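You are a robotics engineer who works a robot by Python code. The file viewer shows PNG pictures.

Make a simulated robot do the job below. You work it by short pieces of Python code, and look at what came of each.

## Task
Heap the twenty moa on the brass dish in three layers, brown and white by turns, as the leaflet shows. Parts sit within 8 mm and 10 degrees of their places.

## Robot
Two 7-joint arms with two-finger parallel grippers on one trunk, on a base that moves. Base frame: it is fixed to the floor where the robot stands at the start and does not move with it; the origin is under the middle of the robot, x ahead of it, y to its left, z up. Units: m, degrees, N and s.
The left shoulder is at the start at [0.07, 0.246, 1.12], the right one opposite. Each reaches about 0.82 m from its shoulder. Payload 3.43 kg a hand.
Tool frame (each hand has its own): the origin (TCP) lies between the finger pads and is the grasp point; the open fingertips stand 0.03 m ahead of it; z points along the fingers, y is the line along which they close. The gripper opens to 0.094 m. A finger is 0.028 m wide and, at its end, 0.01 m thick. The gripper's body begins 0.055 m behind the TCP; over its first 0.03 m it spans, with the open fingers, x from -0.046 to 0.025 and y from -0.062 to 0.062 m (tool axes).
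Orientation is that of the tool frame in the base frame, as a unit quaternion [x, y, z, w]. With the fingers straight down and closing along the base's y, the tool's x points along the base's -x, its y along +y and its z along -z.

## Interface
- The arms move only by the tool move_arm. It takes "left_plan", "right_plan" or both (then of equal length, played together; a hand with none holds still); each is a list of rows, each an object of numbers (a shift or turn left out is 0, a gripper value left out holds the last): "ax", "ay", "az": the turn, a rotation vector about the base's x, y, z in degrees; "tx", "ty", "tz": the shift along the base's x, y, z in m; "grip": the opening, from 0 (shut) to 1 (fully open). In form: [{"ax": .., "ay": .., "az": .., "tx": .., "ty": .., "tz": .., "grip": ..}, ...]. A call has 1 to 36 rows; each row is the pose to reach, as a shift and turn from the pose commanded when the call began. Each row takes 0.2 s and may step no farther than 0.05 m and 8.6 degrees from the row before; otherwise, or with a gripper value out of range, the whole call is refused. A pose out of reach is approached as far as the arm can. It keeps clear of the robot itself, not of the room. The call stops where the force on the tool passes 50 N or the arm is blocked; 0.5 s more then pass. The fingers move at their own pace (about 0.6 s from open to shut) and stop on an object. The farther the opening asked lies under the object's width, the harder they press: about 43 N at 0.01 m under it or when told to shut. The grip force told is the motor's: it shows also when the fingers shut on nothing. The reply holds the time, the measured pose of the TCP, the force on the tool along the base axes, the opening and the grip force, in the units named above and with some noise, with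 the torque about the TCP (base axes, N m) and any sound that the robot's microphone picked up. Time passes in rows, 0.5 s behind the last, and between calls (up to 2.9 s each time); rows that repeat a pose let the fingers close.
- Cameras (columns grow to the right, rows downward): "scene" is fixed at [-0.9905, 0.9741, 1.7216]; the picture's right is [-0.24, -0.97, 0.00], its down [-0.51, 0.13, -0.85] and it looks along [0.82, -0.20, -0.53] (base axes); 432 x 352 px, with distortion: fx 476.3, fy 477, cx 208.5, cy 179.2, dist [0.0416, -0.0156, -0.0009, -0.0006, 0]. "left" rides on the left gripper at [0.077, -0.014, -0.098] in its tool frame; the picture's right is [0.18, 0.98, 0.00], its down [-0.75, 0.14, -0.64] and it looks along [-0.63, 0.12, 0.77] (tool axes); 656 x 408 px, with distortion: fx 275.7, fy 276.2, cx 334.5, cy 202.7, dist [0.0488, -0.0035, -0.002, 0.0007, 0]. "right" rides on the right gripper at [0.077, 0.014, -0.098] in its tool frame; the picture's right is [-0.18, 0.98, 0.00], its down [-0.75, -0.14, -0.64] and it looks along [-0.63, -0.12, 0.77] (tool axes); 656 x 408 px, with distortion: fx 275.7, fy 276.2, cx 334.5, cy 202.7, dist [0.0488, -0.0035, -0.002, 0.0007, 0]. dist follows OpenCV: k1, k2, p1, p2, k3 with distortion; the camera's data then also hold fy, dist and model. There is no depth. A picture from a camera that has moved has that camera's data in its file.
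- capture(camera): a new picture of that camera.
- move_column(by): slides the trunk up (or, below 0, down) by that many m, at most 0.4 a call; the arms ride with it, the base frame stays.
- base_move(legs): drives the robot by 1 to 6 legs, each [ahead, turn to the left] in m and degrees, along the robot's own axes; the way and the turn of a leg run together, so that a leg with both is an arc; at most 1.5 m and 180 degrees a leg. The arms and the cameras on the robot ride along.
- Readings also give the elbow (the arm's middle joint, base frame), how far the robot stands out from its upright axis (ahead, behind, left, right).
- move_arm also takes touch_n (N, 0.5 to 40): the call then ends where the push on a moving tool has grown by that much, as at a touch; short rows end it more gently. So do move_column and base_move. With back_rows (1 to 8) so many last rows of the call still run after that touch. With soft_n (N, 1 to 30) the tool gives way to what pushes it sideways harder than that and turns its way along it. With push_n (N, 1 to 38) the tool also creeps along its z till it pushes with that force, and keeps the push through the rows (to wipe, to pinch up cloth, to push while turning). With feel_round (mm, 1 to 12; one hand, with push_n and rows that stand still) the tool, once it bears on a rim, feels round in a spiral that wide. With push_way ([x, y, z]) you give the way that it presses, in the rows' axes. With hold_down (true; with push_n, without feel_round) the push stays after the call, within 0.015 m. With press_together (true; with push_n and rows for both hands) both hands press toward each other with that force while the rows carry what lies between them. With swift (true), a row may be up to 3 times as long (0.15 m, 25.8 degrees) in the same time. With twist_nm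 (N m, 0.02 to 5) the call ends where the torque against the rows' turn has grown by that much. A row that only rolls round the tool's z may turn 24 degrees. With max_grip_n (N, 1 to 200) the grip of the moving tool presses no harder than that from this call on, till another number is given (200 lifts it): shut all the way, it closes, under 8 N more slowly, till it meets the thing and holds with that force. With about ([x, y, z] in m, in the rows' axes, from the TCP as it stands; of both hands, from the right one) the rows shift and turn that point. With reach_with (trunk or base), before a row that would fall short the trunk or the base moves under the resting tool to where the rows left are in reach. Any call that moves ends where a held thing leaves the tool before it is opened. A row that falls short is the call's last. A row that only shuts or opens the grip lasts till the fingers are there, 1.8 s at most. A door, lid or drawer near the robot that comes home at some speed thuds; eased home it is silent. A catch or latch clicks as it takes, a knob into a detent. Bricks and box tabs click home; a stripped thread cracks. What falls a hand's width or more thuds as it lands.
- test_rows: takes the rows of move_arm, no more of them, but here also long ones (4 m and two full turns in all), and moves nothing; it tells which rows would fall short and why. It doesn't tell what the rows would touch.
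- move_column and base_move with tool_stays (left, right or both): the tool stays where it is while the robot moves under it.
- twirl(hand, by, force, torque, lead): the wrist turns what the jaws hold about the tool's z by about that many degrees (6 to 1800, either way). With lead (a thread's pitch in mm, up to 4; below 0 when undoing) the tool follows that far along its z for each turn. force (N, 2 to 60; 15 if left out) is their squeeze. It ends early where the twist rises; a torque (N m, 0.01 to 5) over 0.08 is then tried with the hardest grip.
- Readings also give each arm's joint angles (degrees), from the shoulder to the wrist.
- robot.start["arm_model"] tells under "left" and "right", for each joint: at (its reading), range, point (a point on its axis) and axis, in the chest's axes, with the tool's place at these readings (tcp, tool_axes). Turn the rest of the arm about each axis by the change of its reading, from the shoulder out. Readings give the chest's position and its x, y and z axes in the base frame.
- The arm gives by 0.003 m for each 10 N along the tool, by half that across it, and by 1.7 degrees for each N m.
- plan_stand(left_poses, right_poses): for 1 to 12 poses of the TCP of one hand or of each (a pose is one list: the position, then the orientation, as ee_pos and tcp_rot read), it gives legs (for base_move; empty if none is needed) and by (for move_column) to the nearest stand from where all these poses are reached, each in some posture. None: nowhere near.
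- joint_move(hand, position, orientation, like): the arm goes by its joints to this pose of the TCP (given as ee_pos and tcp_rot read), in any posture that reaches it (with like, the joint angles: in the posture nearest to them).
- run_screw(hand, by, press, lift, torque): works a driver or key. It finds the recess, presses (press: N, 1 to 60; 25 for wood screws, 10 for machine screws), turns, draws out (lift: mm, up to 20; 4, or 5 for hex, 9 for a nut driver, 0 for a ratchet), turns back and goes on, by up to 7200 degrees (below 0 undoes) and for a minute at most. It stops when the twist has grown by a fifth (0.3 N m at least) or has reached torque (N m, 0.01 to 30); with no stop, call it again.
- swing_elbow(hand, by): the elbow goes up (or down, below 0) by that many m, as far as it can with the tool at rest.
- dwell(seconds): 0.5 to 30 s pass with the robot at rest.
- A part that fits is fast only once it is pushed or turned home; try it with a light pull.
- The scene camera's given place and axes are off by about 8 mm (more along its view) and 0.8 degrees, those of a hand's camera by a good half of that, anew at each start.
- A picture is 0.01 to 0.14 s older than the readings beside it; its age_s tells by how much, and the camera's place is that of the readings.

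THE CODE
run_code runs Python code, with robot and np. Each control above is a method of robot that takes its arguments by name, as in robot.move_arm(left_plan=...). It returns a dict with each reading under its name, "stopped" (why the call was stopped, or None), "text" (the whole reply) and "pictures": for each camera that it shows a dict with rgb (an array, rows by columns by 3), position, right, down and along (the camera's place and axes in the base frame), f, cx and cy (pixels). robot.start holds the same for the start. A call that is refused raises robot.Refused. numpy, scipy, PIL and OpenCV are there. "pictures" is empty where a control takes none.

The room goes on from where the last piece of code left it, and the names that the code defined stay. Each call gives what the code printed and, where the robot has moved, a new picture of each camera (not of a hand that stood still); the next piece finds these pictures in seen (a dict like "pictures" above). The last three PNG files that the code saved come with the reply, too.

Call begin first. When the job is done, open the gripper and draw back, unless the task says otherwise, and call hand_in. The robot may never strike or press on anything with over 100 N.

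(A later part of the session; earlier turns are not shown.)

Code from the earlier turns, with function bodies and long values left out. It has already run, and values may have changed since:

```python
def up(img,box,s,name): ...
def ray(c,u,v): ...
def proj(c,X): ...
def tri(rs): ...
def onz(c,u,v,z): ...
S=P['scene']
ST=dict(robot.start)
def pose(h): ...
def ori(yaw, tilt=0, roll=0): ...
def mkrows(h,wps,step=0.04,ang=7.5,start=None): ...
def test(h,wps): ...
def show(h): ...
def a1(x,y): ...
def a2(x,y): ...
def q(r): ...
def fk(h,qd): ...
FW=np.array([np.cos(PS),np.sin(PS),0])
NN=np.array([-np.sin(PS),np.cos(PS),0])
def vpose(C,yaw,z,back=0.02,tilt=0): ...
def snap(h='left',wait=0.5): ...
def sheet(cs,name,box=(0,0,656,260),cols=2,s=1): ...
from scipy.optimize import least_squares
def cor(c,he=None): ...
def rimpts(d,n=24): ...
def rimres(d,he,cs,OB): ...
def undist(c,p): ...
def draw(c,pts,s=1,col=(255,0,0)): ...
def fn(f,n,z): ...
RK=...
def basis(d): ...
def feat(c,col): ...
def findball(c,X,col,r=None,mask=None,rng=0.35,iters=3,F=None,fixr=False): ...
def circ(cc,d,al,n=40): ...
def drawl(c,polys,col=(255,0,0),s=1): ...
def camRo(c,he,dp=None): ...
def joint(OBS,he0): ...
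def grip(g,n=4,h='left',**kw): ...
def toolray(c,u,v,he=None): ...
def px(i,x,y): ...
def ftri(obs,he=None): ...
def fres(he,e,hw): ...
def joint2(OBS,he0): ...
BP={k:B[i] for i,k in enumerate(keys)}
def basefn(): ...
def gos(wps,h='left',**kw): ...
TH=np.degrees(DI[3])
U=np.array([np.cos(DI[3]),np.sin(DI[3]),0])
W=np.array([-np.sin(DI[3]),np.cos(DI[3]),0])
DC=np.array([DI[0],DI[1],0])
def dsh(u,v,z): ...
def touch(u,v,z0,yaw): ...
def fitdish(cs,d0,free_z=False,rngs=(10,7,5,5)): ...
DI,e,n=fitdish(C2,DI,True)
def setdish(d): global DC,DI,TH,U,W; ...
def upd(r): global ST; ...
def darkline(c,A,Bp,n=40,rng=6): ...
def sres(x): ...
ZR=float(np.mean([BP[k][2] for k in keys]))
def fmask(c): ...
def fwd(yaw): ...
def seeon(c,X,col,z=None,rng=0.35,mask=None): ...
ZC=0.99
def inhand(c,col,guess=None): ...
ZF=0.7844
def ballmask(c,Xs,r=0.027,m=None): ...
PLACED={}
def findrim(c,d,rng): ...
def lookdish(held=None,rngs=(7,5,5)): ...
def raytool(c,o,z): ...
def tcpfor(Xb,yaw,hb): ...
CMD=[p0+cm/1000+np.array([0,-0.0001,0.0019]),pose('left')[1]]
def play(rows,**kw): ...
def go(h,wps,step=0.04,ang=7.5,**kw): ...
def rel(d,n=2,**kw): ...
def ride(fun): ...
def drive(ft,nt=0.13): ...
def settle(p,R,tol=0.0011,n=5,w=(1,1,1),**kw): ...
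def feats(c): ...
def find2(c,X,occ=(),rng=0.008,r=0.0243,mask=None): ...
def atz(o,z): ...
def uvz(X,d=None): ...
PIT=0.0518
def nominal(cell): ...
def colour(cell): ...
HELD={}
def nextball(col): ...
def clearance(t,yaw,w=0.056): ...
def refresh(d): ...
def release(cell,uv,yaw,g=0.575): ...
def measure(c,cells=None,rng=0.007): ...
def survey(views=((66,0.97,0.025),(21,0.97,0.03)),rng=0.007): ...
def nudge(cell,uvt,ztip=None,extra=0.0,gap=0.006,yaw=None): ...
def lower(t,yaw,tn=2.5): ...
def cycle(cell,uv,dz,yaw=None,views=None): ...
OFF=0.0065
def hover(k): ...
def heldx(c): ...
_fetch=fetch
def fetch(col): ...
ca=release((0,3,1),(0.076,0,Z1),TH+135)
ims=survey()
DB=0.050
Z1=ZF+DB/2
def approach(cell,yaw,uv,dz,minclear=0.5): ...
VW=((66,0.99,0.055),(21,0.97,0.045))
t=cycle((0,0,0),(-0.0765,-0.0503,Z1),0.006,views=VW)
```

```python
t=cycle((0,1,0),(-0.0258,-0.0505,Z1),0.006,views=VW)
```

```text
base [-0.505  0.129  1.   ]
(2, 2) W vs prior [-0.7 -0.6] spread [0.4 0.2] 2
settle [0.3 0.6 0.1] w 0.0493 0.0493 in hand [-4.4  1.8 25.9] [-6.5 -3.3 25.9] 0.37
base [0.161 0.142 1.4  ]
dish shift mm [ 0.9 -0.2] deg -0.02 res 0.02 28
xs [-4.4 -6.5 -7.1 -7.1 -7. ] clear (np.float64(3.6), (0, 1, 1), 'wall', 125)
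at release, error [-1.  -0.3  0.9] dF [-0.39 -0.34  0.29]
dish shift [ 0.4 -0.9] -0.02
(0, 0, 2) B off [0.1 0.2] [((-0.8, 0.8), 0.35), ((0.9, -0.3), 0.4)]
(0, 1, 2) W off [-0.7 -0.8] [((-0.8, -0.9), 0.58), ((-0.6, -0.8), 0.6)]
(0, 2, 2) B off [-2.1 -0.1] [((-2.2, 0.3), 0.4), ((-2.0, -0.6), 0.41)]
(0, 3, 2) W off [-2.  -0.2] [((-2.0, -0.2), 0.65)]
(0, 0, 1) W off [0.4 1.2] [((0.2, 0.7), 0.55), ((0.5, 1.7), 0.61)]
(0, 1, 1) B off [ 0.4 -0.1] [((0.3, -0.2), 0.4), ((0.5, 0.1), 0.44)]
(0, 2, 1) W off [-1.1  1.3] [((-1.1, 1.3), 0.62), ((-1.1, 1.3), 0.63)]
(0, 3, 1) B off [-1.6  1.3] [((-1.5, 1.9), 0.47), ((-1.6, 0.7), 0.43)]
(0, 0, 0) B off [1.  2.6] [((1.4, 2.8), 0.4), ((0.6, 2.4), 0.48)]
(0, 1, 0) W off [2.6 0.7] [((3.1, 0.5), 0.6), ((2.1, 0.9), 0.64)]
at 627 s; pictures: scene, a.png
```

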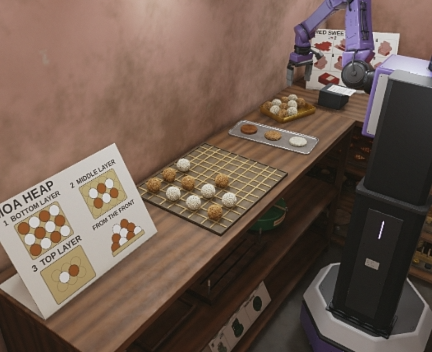

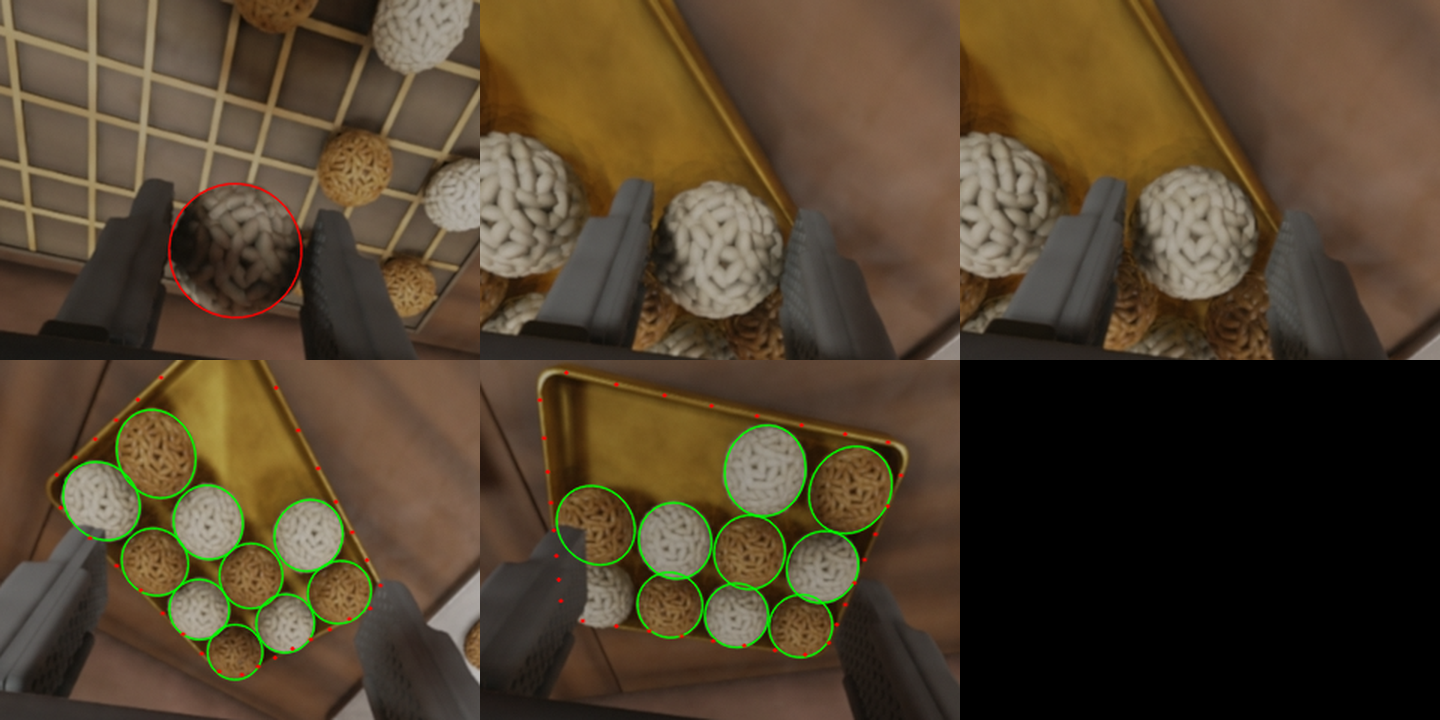

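```python
c=nudge((0,1,0),(-0.0265,-0.0511))
t=cycle((0,2,0),(0.0250,-0.0500,Z1),0.006,views=VW)
```

```text
nudge yaw 110.8 by 3.2 clear (np.float64(5.5), (0, 1, 0), 'wall', 129)
end error [ 1.3 -0.6  1. ] [-0.47, 0.18, -0.01]
base [-0.525  0.125  1.   ]
(2, 1) B vs prior [-1.1  0.6] spread [0.4 0.7] 4
settle [-0.7 -0.5  0.4] w 0.0492 0.0492 in hand [-4.8 -1.5 25.4] [-8.1 -1.  25.4] 0.59
base [0.121 0.135 1.3  ]
dish shift mm [-1.6  0.1] deg -0.07 res 0.01 28
xs [-4.8 -8.1 -3.9 -6.4 -4.5] clear (np.float64(1.5), (0, 1, 0), 'wall', 140)
STOPPED: stopped in row 13 (left hand): the force on the tool changed by as much as was asked; the commanded pose now lies on the row's line, as far along as the tool got
at release, error [0.  0.2 0.7] dF [-1.14  0.12  0.25]
contact on the way down; holding
at 676 s; pictures: scene, right, left, a.png
```

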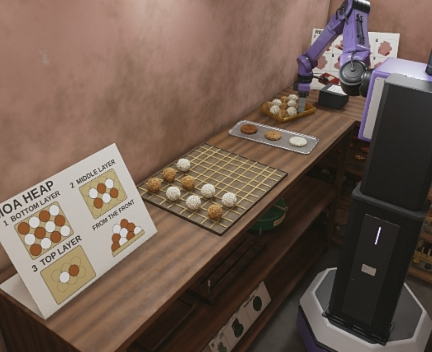

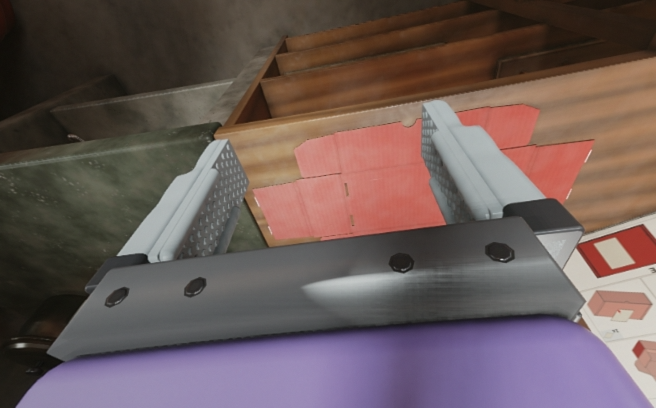

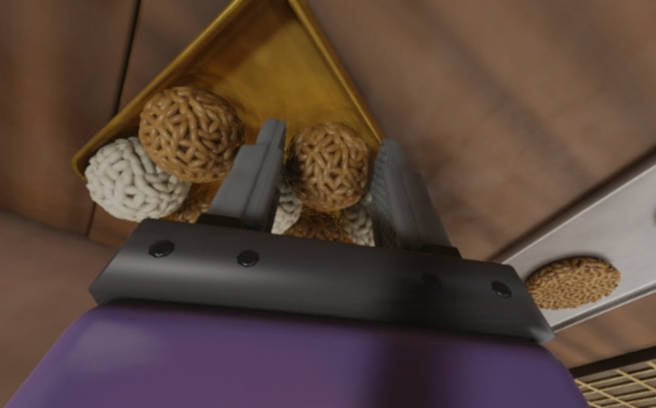

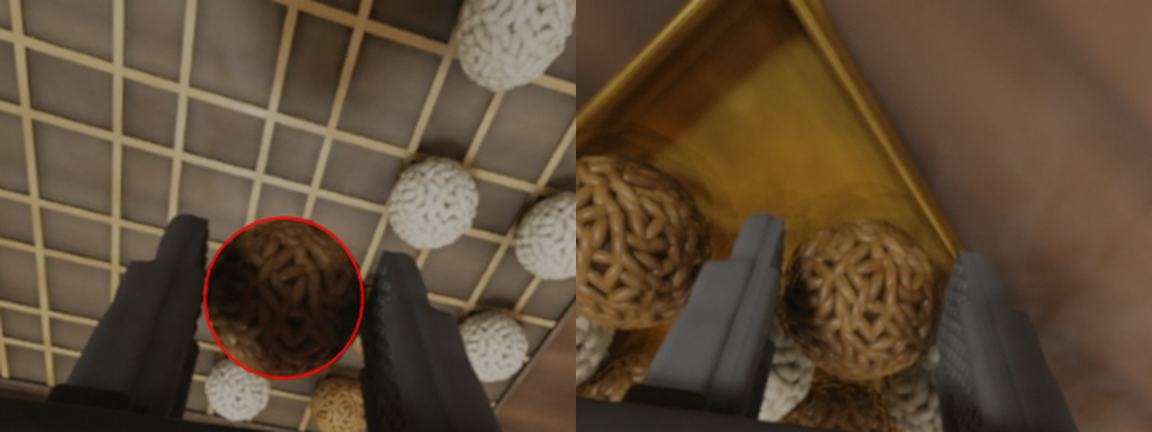

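```python
rel(-W*0.0015);upd(robot.dwell(seconds=1.0));print(((pose('left')[0]-t)*1000).round(1),ST['left_mean force'])
ca=release((0,2,0),(0.025,-0.05,Z1),TH+135);ims=survey(VW);sheet([ca]+ims,'a.png',box=(170,0,490,240),s=1.8,cols=3)
```

```text
[0.  0.1 0.6] [-0.62, -0.14, 0.05]
dish shift [ 0.  -0.5] -0.04
(0, 0, 2) B off [0.4 0.5] [((-0.5, 1.2), 0.34), ((1.3, -0.3), 0.38)]
(0, 1, 2) W off [-0.8 -0.9] [((-1.0, -0.5), 0.58), ((-0.6, -1.3), 0.59)]
(0, 2, 2) B off [-4.1  0.1] [((-6.3, 2.4), 0.39), ((-1.8, -2.1), 0.4)]
(0, 3, 2) W off [-2.8  0.2] [((-2.2, 0.7), 0.64), ((-3.3, -0.3), 0.57)]
(0, 0, 1) W off [-0.   1.3] [((-0.7, 1.2), 0.55), ((0.7, 1.4), 0.6)]
(0, 1, 1) B off [-0.1  0.4] [((-0.4, 0.5), 0.39), ((0.2, 0.4), 0.43)]
(0, 2, 1) W off [-1.1 -0.7] [((-1.2, -0.5), 0.61), ((-1.0, -1.0), 0.61)]
(0, 3, 1) B off [-1.8  1.5] [((-1.8, 2.1), 0.46), ((-1.8, 0.9), 0.41)]
(0, 0, 0) B off [0.2 2.8] [((0.6, 3.1), 0.4), ((-0.2, 2.5), 0.46)]
(0, 1, 0) W off [-0.8  0.8] [((-1.0, 0.8), 0.61), ((-0.6, 0.7), 0.65)]
(0, 2, 0) B off [-1.4  1. ] [((-1.3, 1.1), 0.42), ((-1.5, 1.0), 0.43)]
at 686 s; pictures: scene, left, a.png
```

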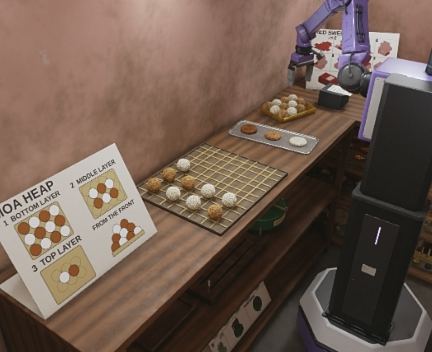

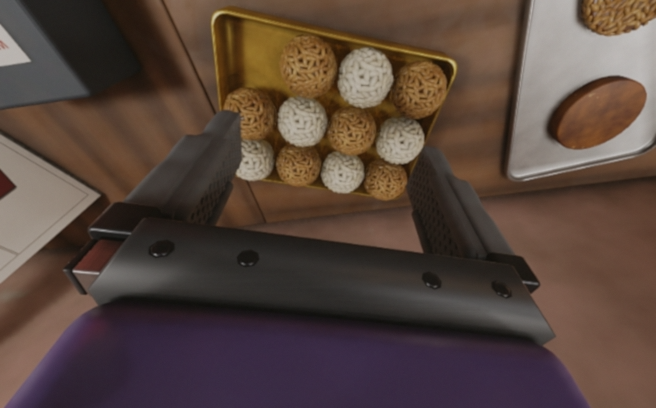

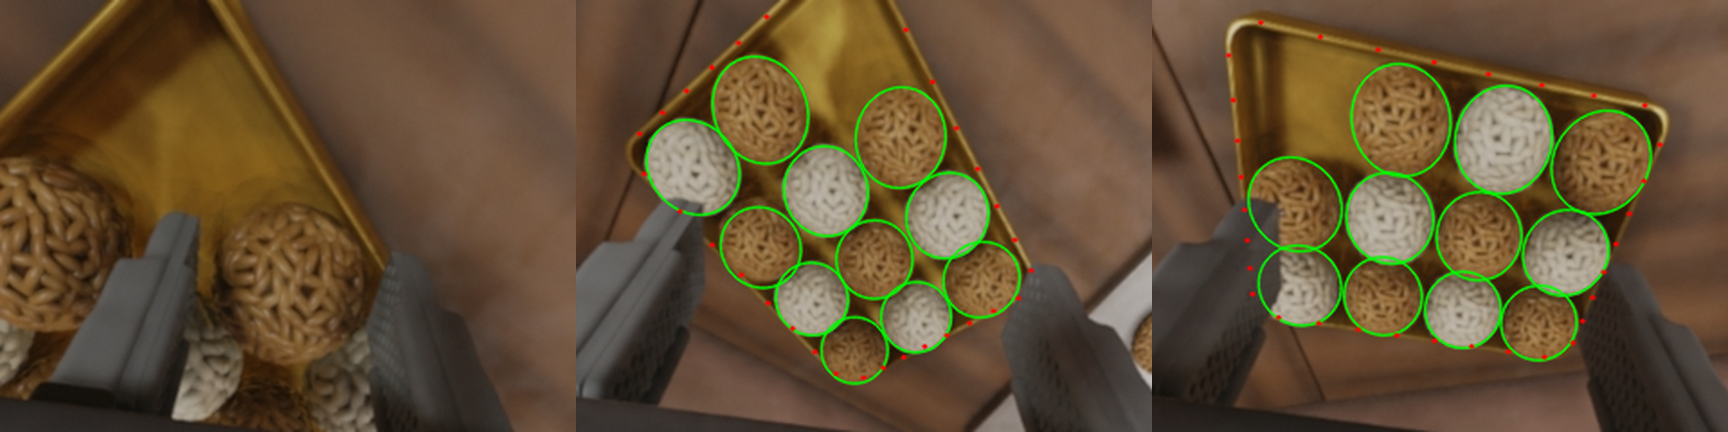

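```python
PLACED[(0,2,2)]['uv'][:2]=(0.0240,0.0505);refresh(DI)
def fetch(col):
    ims=_fetch(col);HELD['xs']=[-OFF,-OFF]+[heldx(c) for c in ims];return ims
t=cycle((0,3,0),(0.0761,-0.0503,Z1),0.006,views=VW)
```

```text
base [-0.517  0.125  1.1  ]
(2, 3) W vs prior [-0.8 -0.7] spread [0.2 0.1] 2
settle [ 0.7 -0.2  0.1] w 0.0491 0.0491 in hand [-5.5 -0.1 26.6] [-8.5 -0.2 26.6] 0.39
base [0.172 0.134 0.5  ]
dish shift mm [-0.2  0.7] deg 0.07 res 0.01 24
xs [-6.5 -6.5 -5.5 -8.5 -6.5 -4.6 -7. ] clear (np.float64(3.7), (0, 2, 0), 'wall', 159)
at release, error [-0.   0.7 -1.1] dF [0.3  0.13 0.03]
dish shift [0.5 1.2] -0.02
(0, 0, 2) B off [2.1 1.8] [((-1.1, 1.1), 0.35), ((5.4, 2.4), 0.38)]
(0, 1, 2) W off [-0.7 -1.1] [((-0.8, -0.9), 0.58), ((-0.7, -1.4), 0.59)]
(0, 2, 2) B off [-4.  -0.2] [((-6.0, 1.9), 0.4), ((-2.0, -2.3), 0.41)]
(0, 3, 2) W off [-2.6 -0.1] [((-1.9, -0.1), 0.65), ((-3.3, -0.1), 0.57)]
(0, 0, 1) W off [0.1 1.3] [((-0.7, 1.2), 0.55), ((0.9, 1.4), 0.6)]
(0, 1, 1) B off [ 0.1 -0.1] [((0.1, -0.2), 0.4), ((0.0, -0.0), 0.42)]
(0, 2, 1) W off [-1.1 -0.7] [((-1.1, -0.7), 0.61), ((-1.1, -0.7), 0.62)]
(0, 3, 1) B off [-2.1  1.3] [((-1.9, 1.9), 0.47), ((-2.2, 0.7), 0.4)]
(0, 0, 0) B off [0.  2.5] [((0.1, 2.4), 0.4), ((-0.1, 2.5), 0.46)]
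(0, 1, 0) W off [-0.9  0.6] [((-0.9, 0.4), 0.61), ((-0.8, 0.8), 0.65)]
(0, 2, 0) B off [-1.2  0.7] [((-1.0, 0.9), 0.44), ((-1.4, 0.6), 0.45)]
(0, 3, 0) W off [-1.6  2.3] [((-1.7, 2.4), 0.64), ((-1.6, 2.1), 0.66)]
at 726 s; pictures: scene, right, a.png
```

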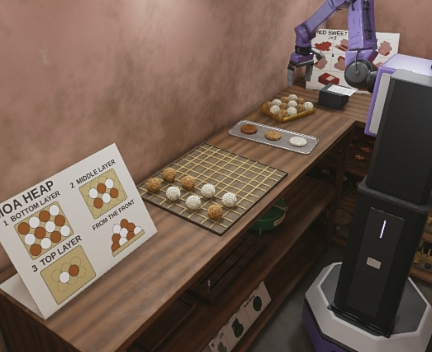

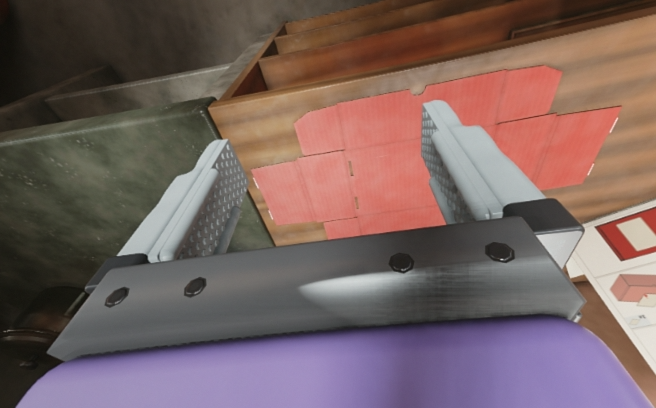

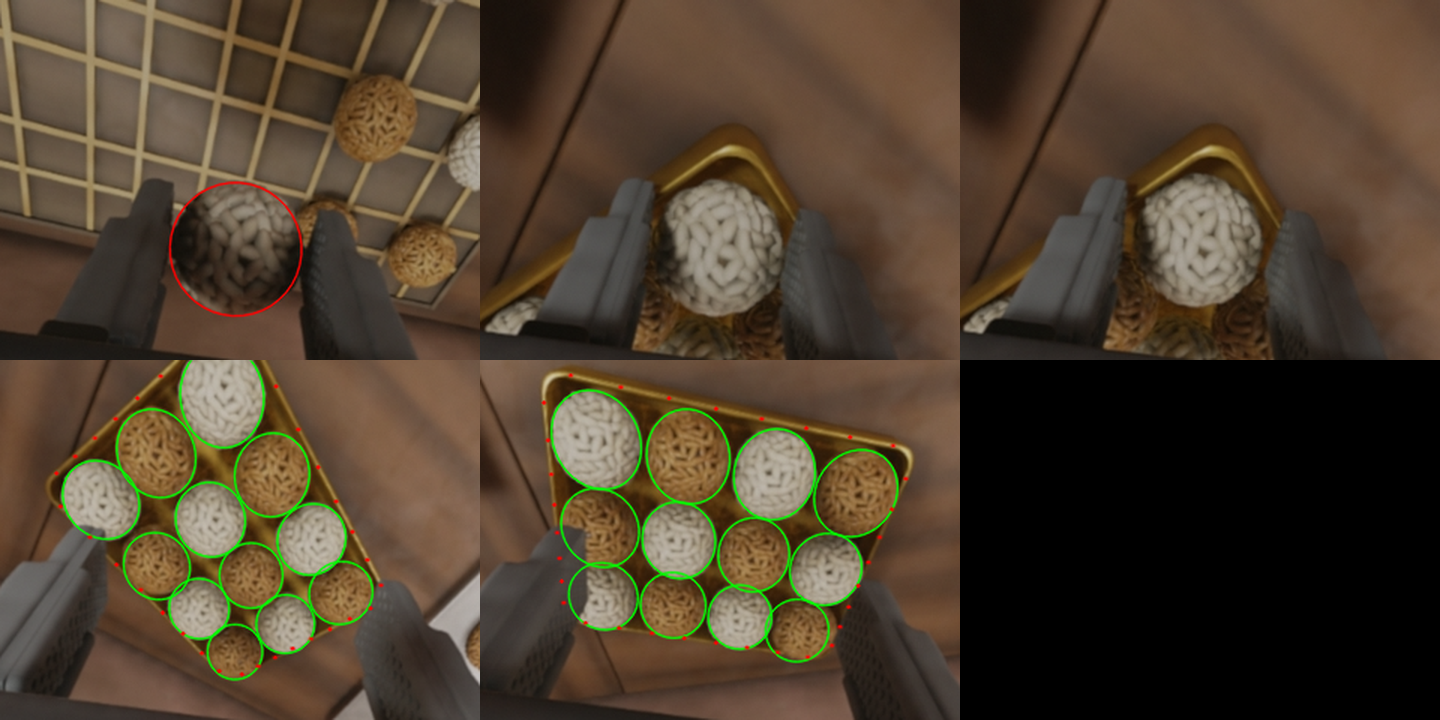

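```python
PLACED[(0,2,2)]['uv'][:2]=(0.0240,0.0505);PLACED[(0,0,2)]['uv'][:2]=(-0.0773,0.052);refresh(DI)
def pocket(cell):
    l,c_,r_=cell;Q=np.array([PLACED[(l-1,c_+i,r_+j)]['uv'] for i in(0,1) for j in(0,1)])
    s=least_squares(lambda x:np.linalg.norm(Q-x,axis=1)-DB,Q.mean(0)+[0,0,0.034],x_scale=0.01)
    print('pocket',cell,((s.x-nominal(cell))*1000).round(1),(s.fun*1000).round(1));return s.x
def survey(views=None,rng=0.005,layer=None):
    out=[];views=views or VW;top=max(k[0] for k in PLACED) if layer is None else layer
    for y,z,bk in views:
        p=CMD[0];gos([(np.r_[p[:2],max(p[2],z)],None,1.0),vpose(DC,y,z,bk)+(1.0,)]);out.append(measure(snap(),rng=rng))
    d=np.mean([o[0] for o in out],0);print('dish shift',((d-DI)[:2]*1000).round(1),round(np.degrees(d[3]-DI[3]),2));low=[]
    for k,b in PLACED.items():
        m=[o[1][k] for o in out if k in o[1] and not o[1][k][1]['edge']]
        if m:
            est=np.median([x[0] for x in m]+([b['uv']] if k[0]<top else []),0);b['uv']=est
        if k[0]==top: print(k,colour(k),'off',((b['uv']-nominal(k))*1000).round(1),[(tuple(float(z) for z in ((x[0]-nominal(k))[:2]*1000).round(1)),round(x[1]['sc'],2)) for x in m])
        else: low.append((k,((b['uv']-nominal(k))[:2]*1000).round(1).tolist(),len(m)))
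    print(low)
    refresh(DI+(d-DI)*(0.4 if np.linalg.norm((d-DI)[:2])<0.002 else 1.0))
    return [o[2] for o in out]
VW=((66,1.01,0.05),(21,1.0,0.045))
cell=(1,0,1);t=cycle(cell,pocket(cell),0.0012,views=VW)
```

```text
pocket (1, 0, 1) [-0.  -0.2  0.6] [-0.4  0.4  0.4 -0.4]
base [-0.663  0.133  0.   ]
off command by [-1.7 -6.   0.3]
(3, 0) W vs prior [-0.5  0.4] spread [0.6 0.4] 3
settle [-0.1 -0.8 -0.5] w 0.049 0.049 in hand [-6.6 -0.8 26.7] [-3.3 -1.3 26.7] 0.43
base [ 0.145  0.124 -0.5  ]
dish shift mm [-1.1 -0. ] deg -0.16 res 0.04 24
xs [-6.5 -6.5 -6.6 -3.3 -1.2 -2.7 -2.7] clear (np.float64(7.5), (0, 0, 1), 'wall', 41)
at release, error [0.5 0.3 2.1] dF [-1.13 -0.16  1.98]
contact on the way down; holding
at 762 s; pictures: scene, right, left, a.png
```

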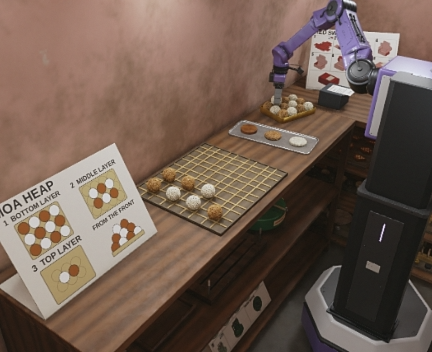

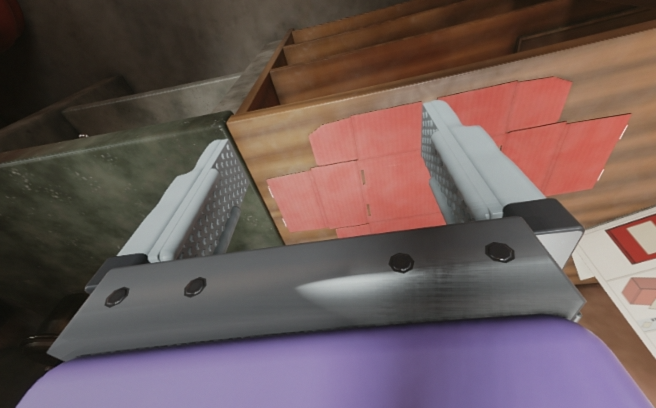

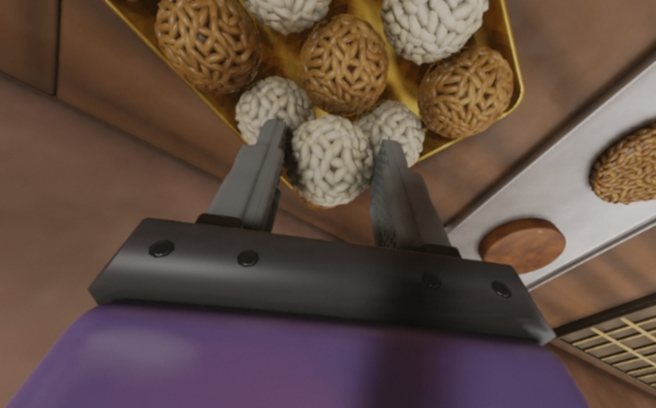

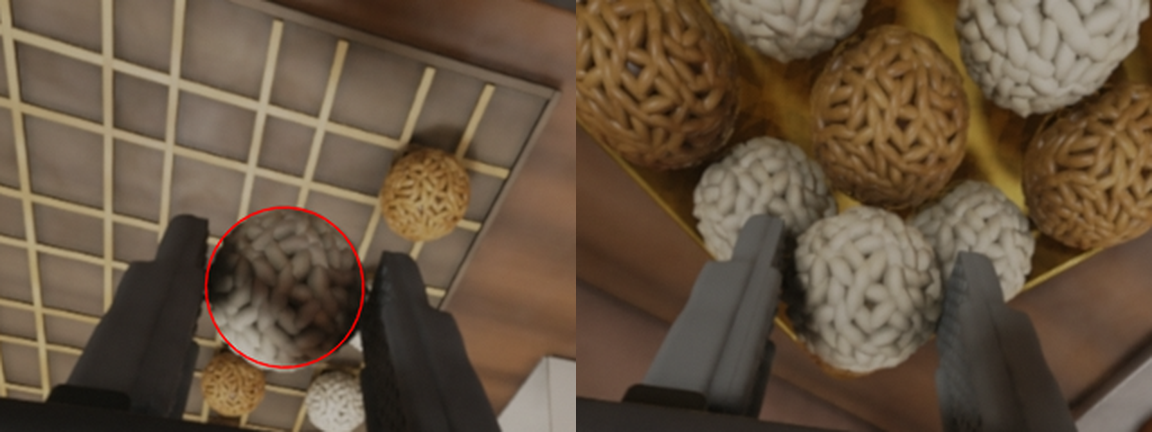

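```python
ca=release(cell,pocket(cell),TH+135);ims=survey();sheet([ca]+ims,'a.png',box=(170,0,490,240),s=1.8,cols=3)
```

```text
pocket (1, 0, 1) [-0.  -0.2  0.6] [-0.4  0.4  0.4 -0.4]
dish shift [0. 0.] 0.07
(1, 0, 1) W off [ 1.8 -1.4  0.6] [((2.1, -1.3), 0.45), ((1.4, -1.6), 0.49)]
[((0, 0, 2), [0.1, 2.6], 2), ((0, 1, 2), [1.5, -0.2], 2), ((0, 2, 2), [-0.8, -1.8], 2), ((0, 3, 2), [-2.6, -0.3], 2), ((0, 0, 1), [0.2, -1.4], 2), ((0, 1, 1), [0.1, -0.1], 2), ((0, 2, 1), [0.0, -0.9], 2), ((0, 3, 1), [-2.1, 1.3], 2), ((0, 0, 0), [0.2, 1.6], 2), ((0, 1, 0), [-0.9, 0.6], 2), ((0, 2, 0), [-1.2, 0.7], 2), ((0, 3, 0), [-1.6, 2.3], 2)]
at 770 s; pictures: scene, left, a.png
```

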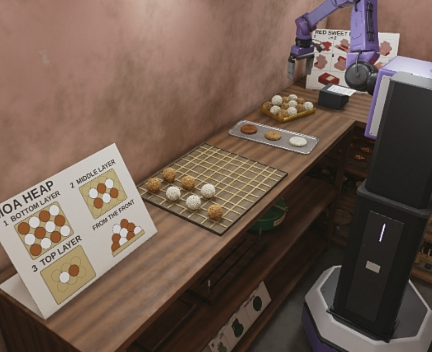

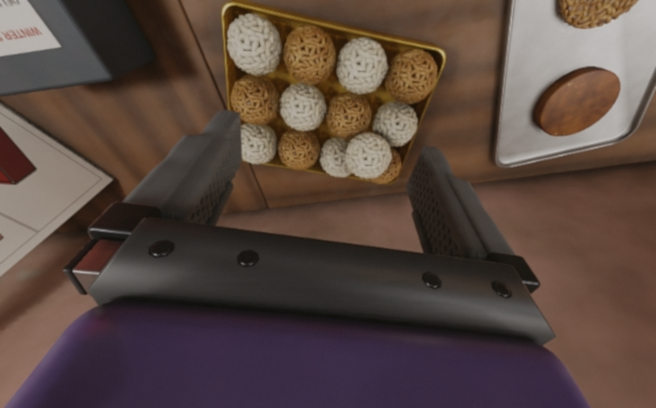

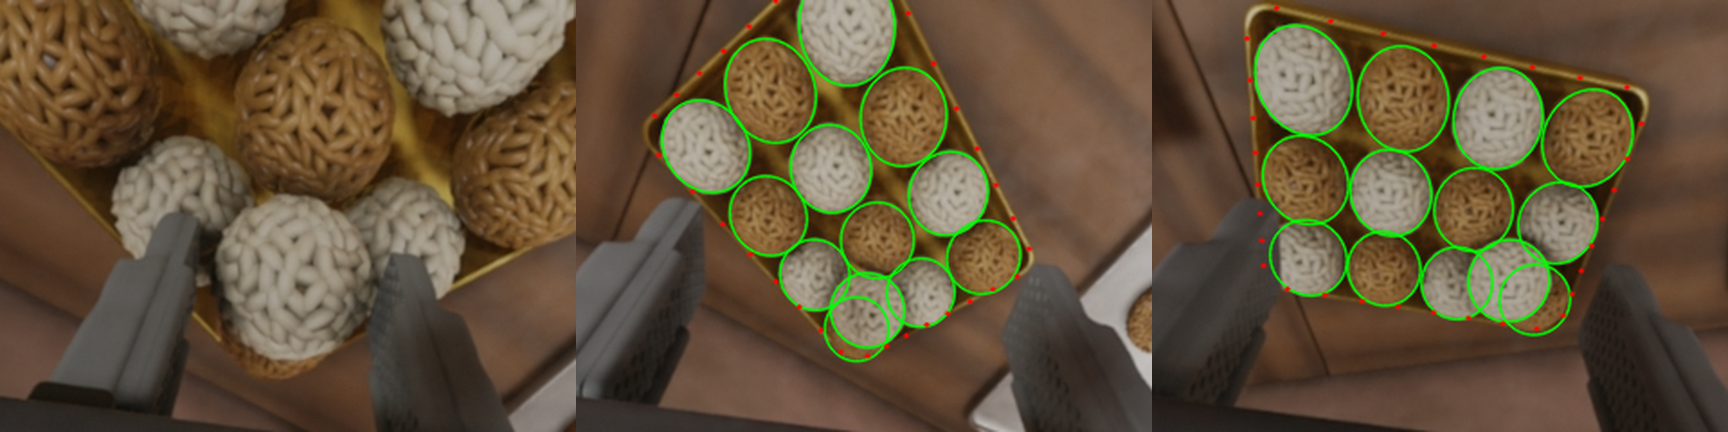

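```python
DEP=0.006;OFF=0.007
def cycle(cell,uv,dz,yaw=None,views=None):
    i0=fetch(colour(cell));yaw=TH+135 if yaw is None else yaw
    t=approach(cell,yaw,uv,dz);c,st=lower(t,yaw)
    if st and (c['tcp'][0][2]-t[2]>0.003 or np.linalg.norm(c['dF'])>3.5):
        print('contact on the way down; holding');sheet(i0+[c],'a.png',box=(170,0,490,240),s=1.8,cols=3);return t
    ca=release(cell,uv,yaw);ims=survey(views)
    sheet(i0+[c,ca]+ims,'a.png',box=(170,0,490,240),s=1.5,cols=3);return t
cell=(1,1,1);uv=pocket(cell)+[0.0005,0,0];t=cycle(cell,uv,0.002,views=VW)
```

```text
pocket (1, 1, 1) [-0.  -1.3  0.6] [-0.2  0.2  0.2 -0.2]
base [-0.599  0.14  -1.4  ]
(3, 2) B vs prior [ 1.3 -3.8] spread [0.8 0.6] 4
settle [-0.4 -0.6  0.4] w 0.0495 0.0495 in hand [-5.2 -1.1 24.1] [-7.1 -0.8 24.1] 0.54
base [ 0.153  0.12  -1.2  ]
dish shift mm [-0.1 -0.1] deg 0.3 res 0.15 26
xs [-7.  -7.  -5.2 -7.1 -6.6 -5.8 -8.6] clear (np.float64(3.6), (1, 0, 1), 'wall', 63)
at release, error [-1.6  2.8  2.7] dF [ 0.25  0.04 -0.04]
dish shift [-0.7  0.6] 0.03
(1, 0, 1) W off [ 1.4 -1.2  0.6] [((2.0, -1.1), 0.47), ((0.9, -1.3), 0.53)]
(1, 1, 1) B off [ 0.9 -1.   0.6] [((1.3, -1.1), 0.43), ((0.4, -0.8), 0.38)]
[((0, 0, 2), [0.1, 2.6], 2), ((0, 1, 2), [1.5, -0.2], 0), ((0, 2, 2), [1.2, 0.2], 2), ((0, 3, 2), [-1.3, -0.3], 2), ((0, 0, 1), [0.2, -1.4], 2), ((0, 1, 1), [0.1, -0.1], 2), ((0, 2, 1), [0.3, -1.2], 2), ((0, 3, 1), [-1.7, 1.3], 2), ((0, 0, 0), [0.2, 1.5], 2), ((0, 1, 0), [-0.7, 0.2], 2), ((0, 2, 0), [-1.2, 0.7], 2), ((0, 3, 0), [-1.6, 2.3], 2)]
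at 814 s; pictures: scene, right, a.png
```

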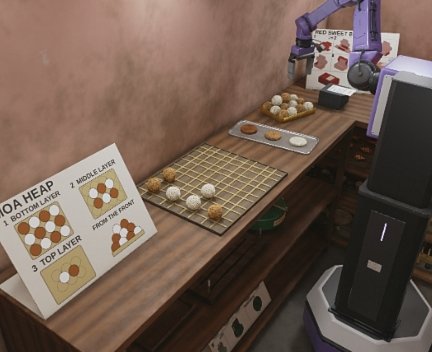

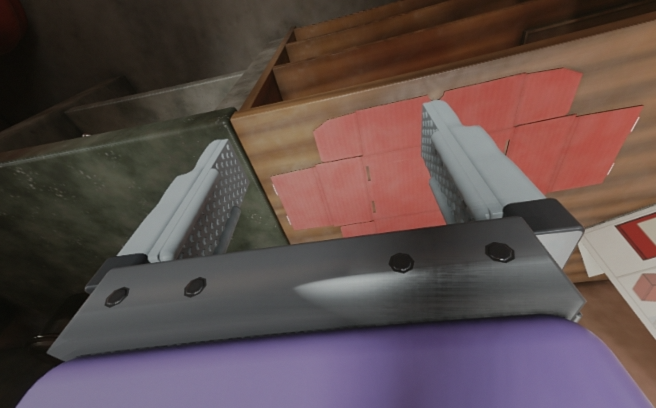

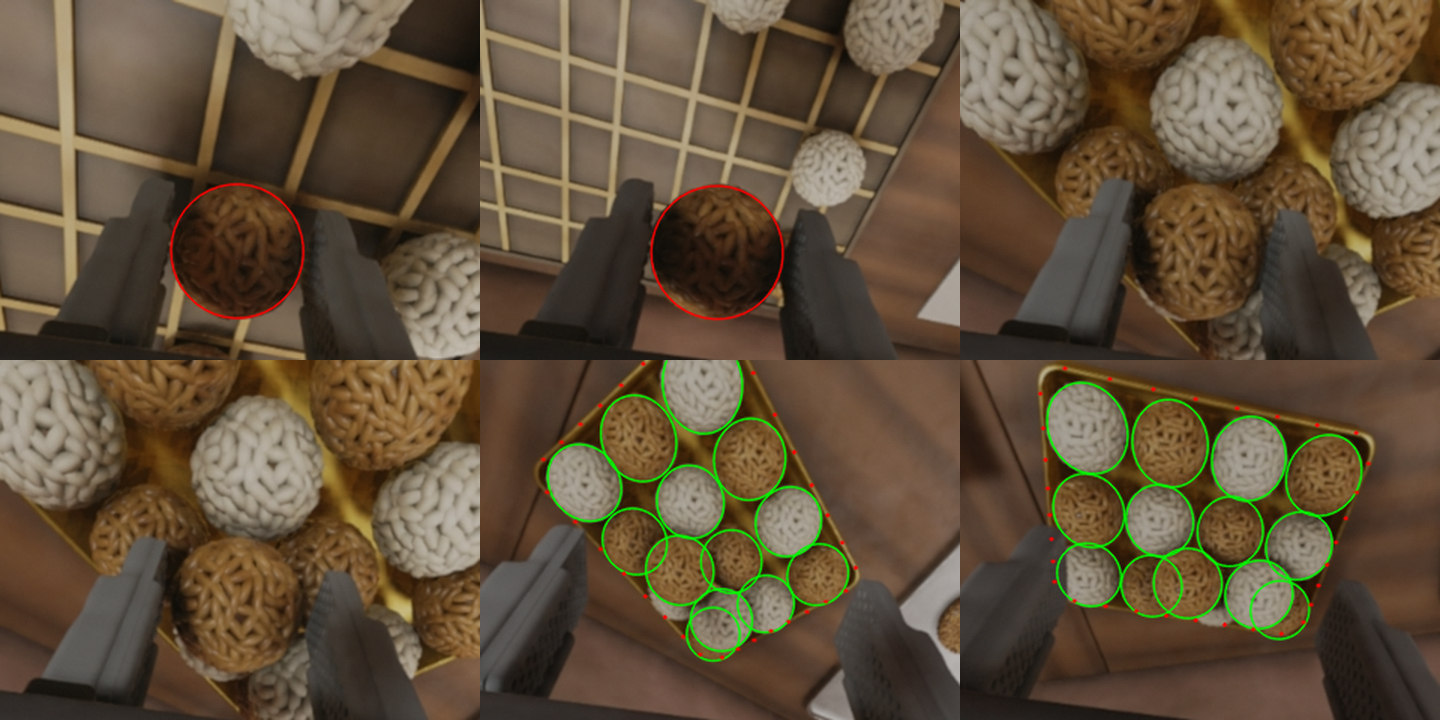

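```python
cell=(1,2,1);uv=pocket(cell)+[0.0005,0,0];t=cycle(cell,uv,0.0015,views=VW)
```

```text
pocket (1, 2, 1) [-1.2 -0.1  0.9] [ 0.4 -0.4 -0.4  0.4]
base [-0.608  0.133 -0.8  ]
(3, 1) W vs prior [ 0.  -1.4] spread [0.4 0.6] 3
settle [-0.3 -1.   0.2] w 0.0491 0.0491 in hand [-4.1 -0.4 25.4] [-5.6 -0.6 25.4] 0.41
base [ 0.163  0.129 -0.6  ]
dish shift mm [-0.7 -0.3] deg 0.05 res 0.02 24
xs [-7.  -7.  -4.1 -5.6 -6.6 -6.9 -6.5] clear (np.float64(2.5), (1, 1, 1), 'wall', 79)
at release, error [-1.   1.1 -0.4] dF [-0.15 -0.41 -0.1 ]
dish shift [-0.7 -0.6] -0.04
(1, 0, 1) W off [ 1.1 -1.4  0.6] [((1.0, -0.9), 0.46), ((1.2, -1.8), 0.53)]
(1, 1, 1) B off [-0.1 -1.3  0.6] [((0.0, -0.6), 0.43), ((-0.2, -1.9), 0.41)]
(1, 2, 1) W off [-1.1 -1.   0.9] [((-0.8, -0.7), 0.52), ((-1.4, -1.3), 0.5)]
[((0, 0, 2), [-0.8, 2.3], 2), ((0, 1, 2), [1.5, -0.2], 0), ((0, 2, 2), [1.2, 0.2], 0), ((0, 3, 2), [-0.6, 0.1], 1), ((0, 0, 1), [0.2, -1.7], 2), ((0, 1, 1), [0.1, -0.1], 2), ((0, 2, 1), [-0.3, -1.7], 2), ((0, 3, 1), [-1.3, 0.8], 2), ((0, 0, 0), [0.2, 1.5], 2), ((0, 1, 0), [-0.7, 0.2], 2), ((0, 2, 0), [-1.2, 0.7], 2), ((0, 3, 0), [-1.4, 0.5], 2)]
at 859 s; pictures: scene, right, a.png
```

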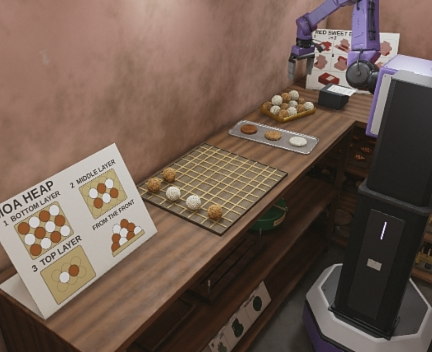

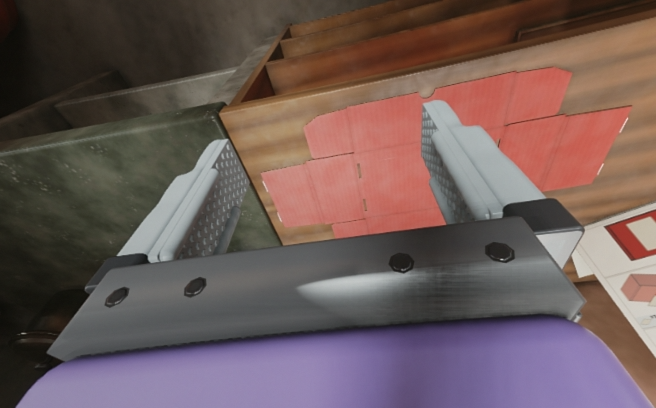

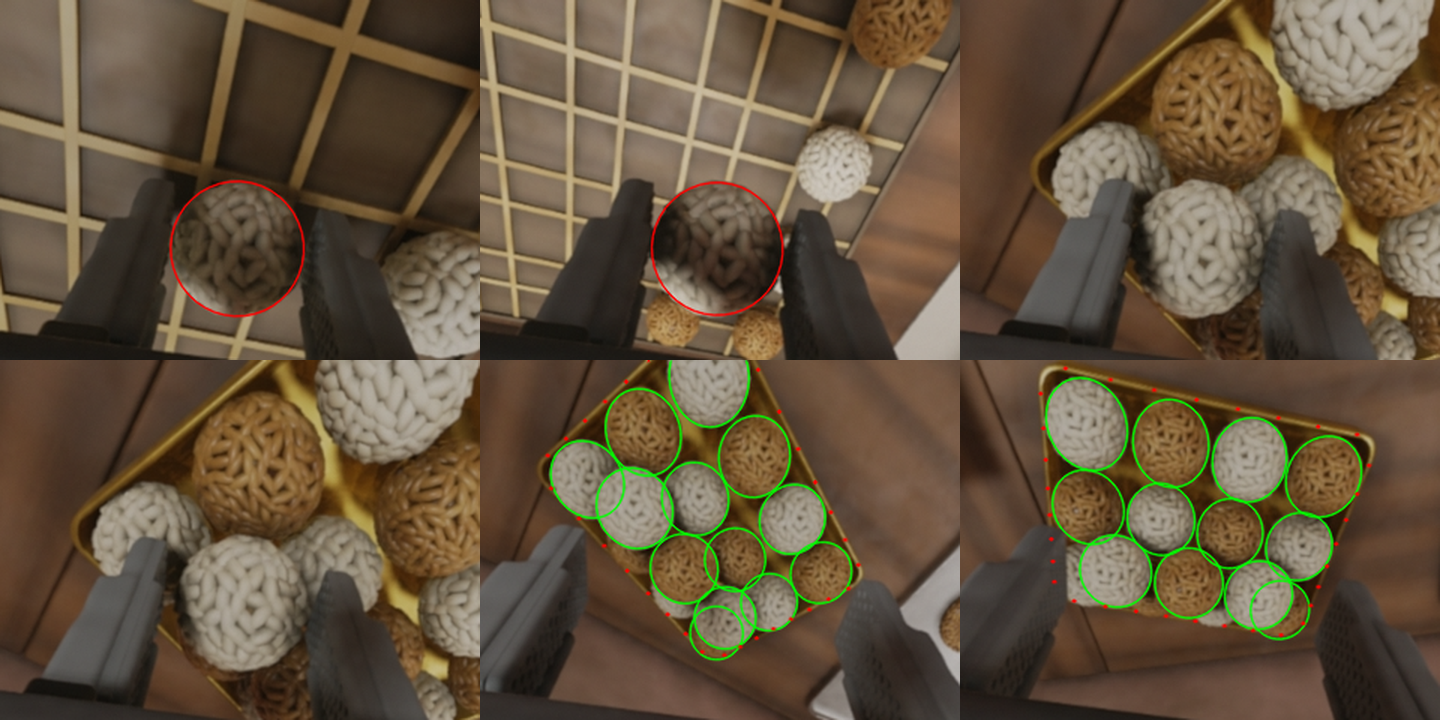

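```python
e=BP[(4,3)]-onz(S,461/3,554/3,ZR);X=onz(S,470/3,695/3,0.78)+e;print('leaflet corner',X@FW,X@NN,'scene err',e.round(3))
X=onz(cor(RK[3]),557,243,0.78);print('leaflet back corner',X@FW,X@NN)
cell=(1,0,0);uv=pocket(cell)+[0,-0.0007,0];t=cycle(cell,uv,0.0015,views=VW)
```

```text
leaflet corner -0.5502442627340963 0.6715607655402174 scene err [-0.071  0.007  0.   ]
leaflet back corner -0.5373772734194499 0.8699051776213257
pocket (1, 0, 0) [0.6 0.2 0.8] [ 0.1 -0.1 -0.1  0.1]
base [-0.623  0.134 -0.3  ]
(3, 3) B vs prior [ 0.1 -5.5] spread [0.6 1.2] 4
settle [-0.4  0.  -1. ] w 0.0489 0.0489 in hand [-7. -0. 24.] [-9.  -0.1 24. ] 0.57
base [ 0.123  0.126 -0.4  ]
dish shift mm [0.6 1. ] deg -0.16 res 0.01 16
xs [-7.  -7.  -7.  -9.  -6.7 -7.8 -7.2] clear (np.float64(3.7), (1, 0, 1), 'wall', 94)
at release, error [-0.4  0.4  0.5] dF [0.07 0.   0.45]
dish shift [0.1 0.4] 0.0
(1, 0, 1) W off [ 1.2 -1.5  0.6] [((1.4, -1.0), 0.47), ((1.0, -1.9), 0.52)]
(1, 1, 1) B off [ 0.1 -1.4  0.6] [((0.2, -1.0), 0.43), ((-0.1, -1.7), 0.41)]
(1, 2, 1) W off [-1.  -1.2  0.9] [((-0.8, -0.9), 0.52), ((-1.2, -1.5), 0.49)]
(1, 0, 0) B off [ 0.8 -0.1  0.8] [((0.8, -0.2), 0.38), ((0.7, 0.0), 0.43)]
[((0, 0, 2), [-0.8, 2.3], 2), ((0, 1, 2), [1.5, -0.2], 0), ((0, 2, 2), [1.2, 0.2], 0), ((0, 3, 2), [-0.2, 0.1], 1), ((0, 0, 1), [0.2, -1.7], 1), ((0, 1, 1), [0.1, -0.1], 0), ((0, 2, 1), [-0.0, -2.0], 2), ((0, 3, 1), [-1.1, 0.2], 2), ((0, 0, 0), [-0.0, 0.9], 1), ((0, 1, 0), [-0.2, 0.0], 2), ((0, 2, 0), [-1.2, 0.7], 2), ((0, 3, 0), [-1.4, 0.5], 2)]
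at 900 s; pictures: scene, right, a.png
```

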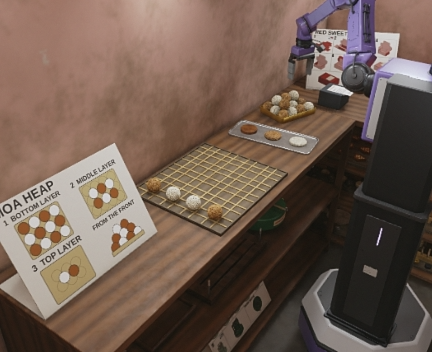

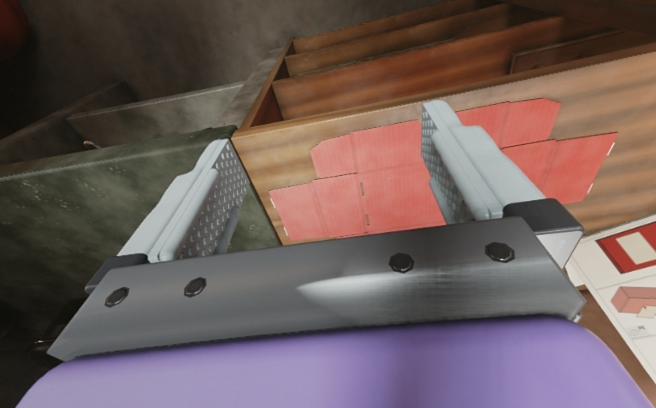

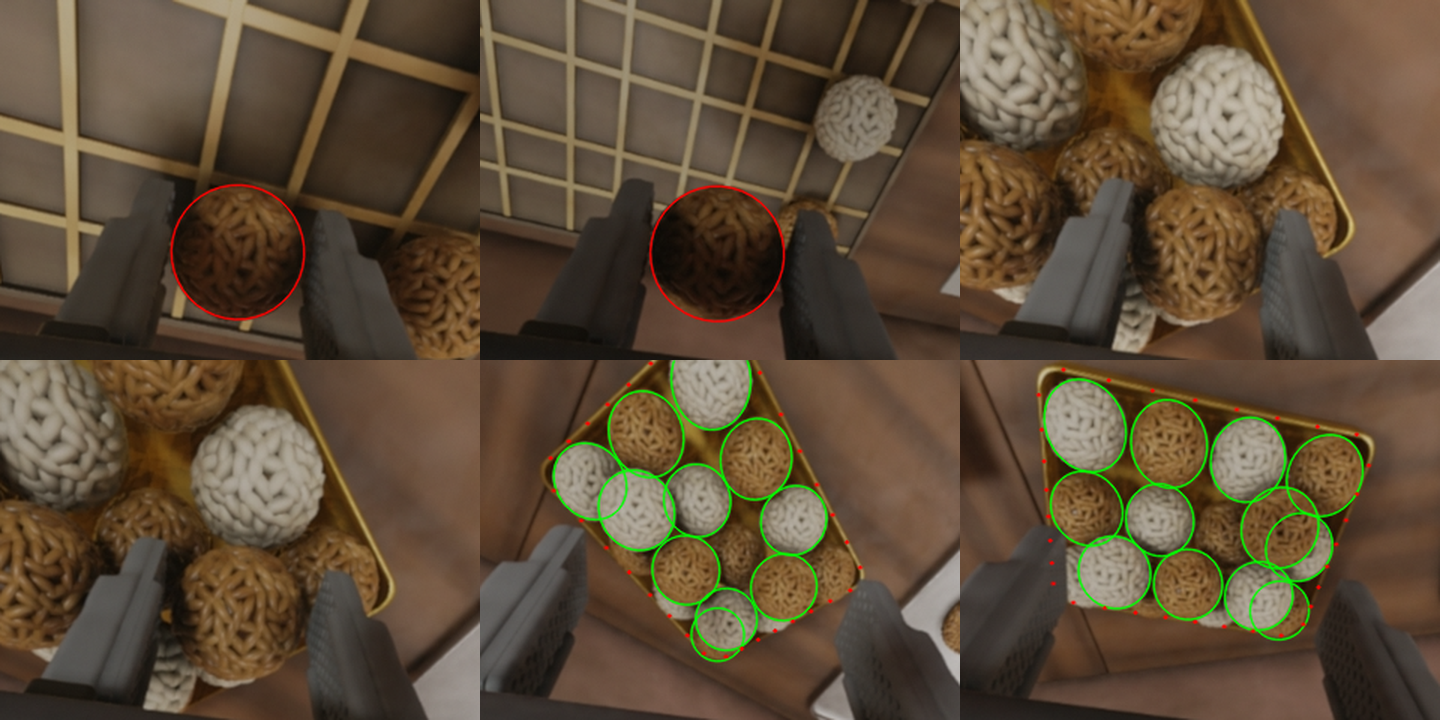

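```python
cell=(1,1,0);uv=pocket(cell)+[0.0007,-0.0005,0];t=cycle(cell,uv,0.0015,views=VW)
```

```text
pocket (1, 1, 0) [-1.  -0.1  0.7] [ 0. -0. -0.  0.]
base [-0.693  0.13  -0.1  ]
(4, 1) W vs prior [-0.6 -0.8] spread [0.6 0.6] 3
settle [ 0.3 -0.  -0.9] w 0.0493 0.0493 in hand [-6.1 -0.5 24.5] [-6.6 -0.5 24.5] 0.44
base [ 0.171  0.122 -0.2  ]
dish shift mm [-0.7  0.4] deg -0.01 res 0.07 22
xs [-7.  -7.  -6.1 -6.6 -5.9 -4.7 -4.6] clear (np.float64(2.9), (1, 1, 1), 'wall', 110)
STOPPED: stopped in row 13 (left hand): the force on the tool changed by as much as was asked; the commanded pose now lies on the row's line, as far along as the tool got
at release, error [-1.8 -0.6  0.3] dF [-0.1  -0.17  0.53]
dish shift [ 0.1 -0.9] -0.02
(1, 0, 1) W off [ 1.1 -1.   0.6] [((1.6, -0.8), 0.47), ((0.6, -1.2), 0.52)]
(1, 1, 1) B off [ 0.2 -1.6  0.6] [((0.6, -1.4), 0.42), ((-0.3, -1.8), 0.39)]
(1, 2, 1) W off [-1.  -1.   0.9] [((-0.6, -1.0), 0.52), ((-1.4, -1.0), 0.49)]
(1, 0, 0) B off [0.5 0.  0.8] [((0.8, -0.1), 0.37), ((0.2, 0.1), 0.45)]
(1, 1, 0) W off [-1.  -0.8  0.7] [((-0.5, -0.9), 0.52), ((-1.4, -0.7), 0.53)]
[((0, 0, 2), [-0.8, 2.2], 2), ((0, 1, 2), [1.5, -0.2], 0), ((0, 2, 2), [1.2, 0.2], 0), ((0, 3, 2), [0.0, -0.1], 1), ((0, 0, 1), [-0.1, -1.4], 1), ((0, 1, 1), [0.1, -0.1], 0), ((0, 2, 1), [-0.0, -2.0], 0), ((0, 3, 1), [-1.1, 0.2], 2), ((0, 0, 0), [-0.4, 0.8], 1), ((0, 1, 0), [-0.2, -0.5], 2), ((0, 2, 0), [-0.9, 0.4], 2), ((0, 3, 0), [-1.4, 0.5], 2)]
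at 947 s; pictures: scene, right, a.png
```

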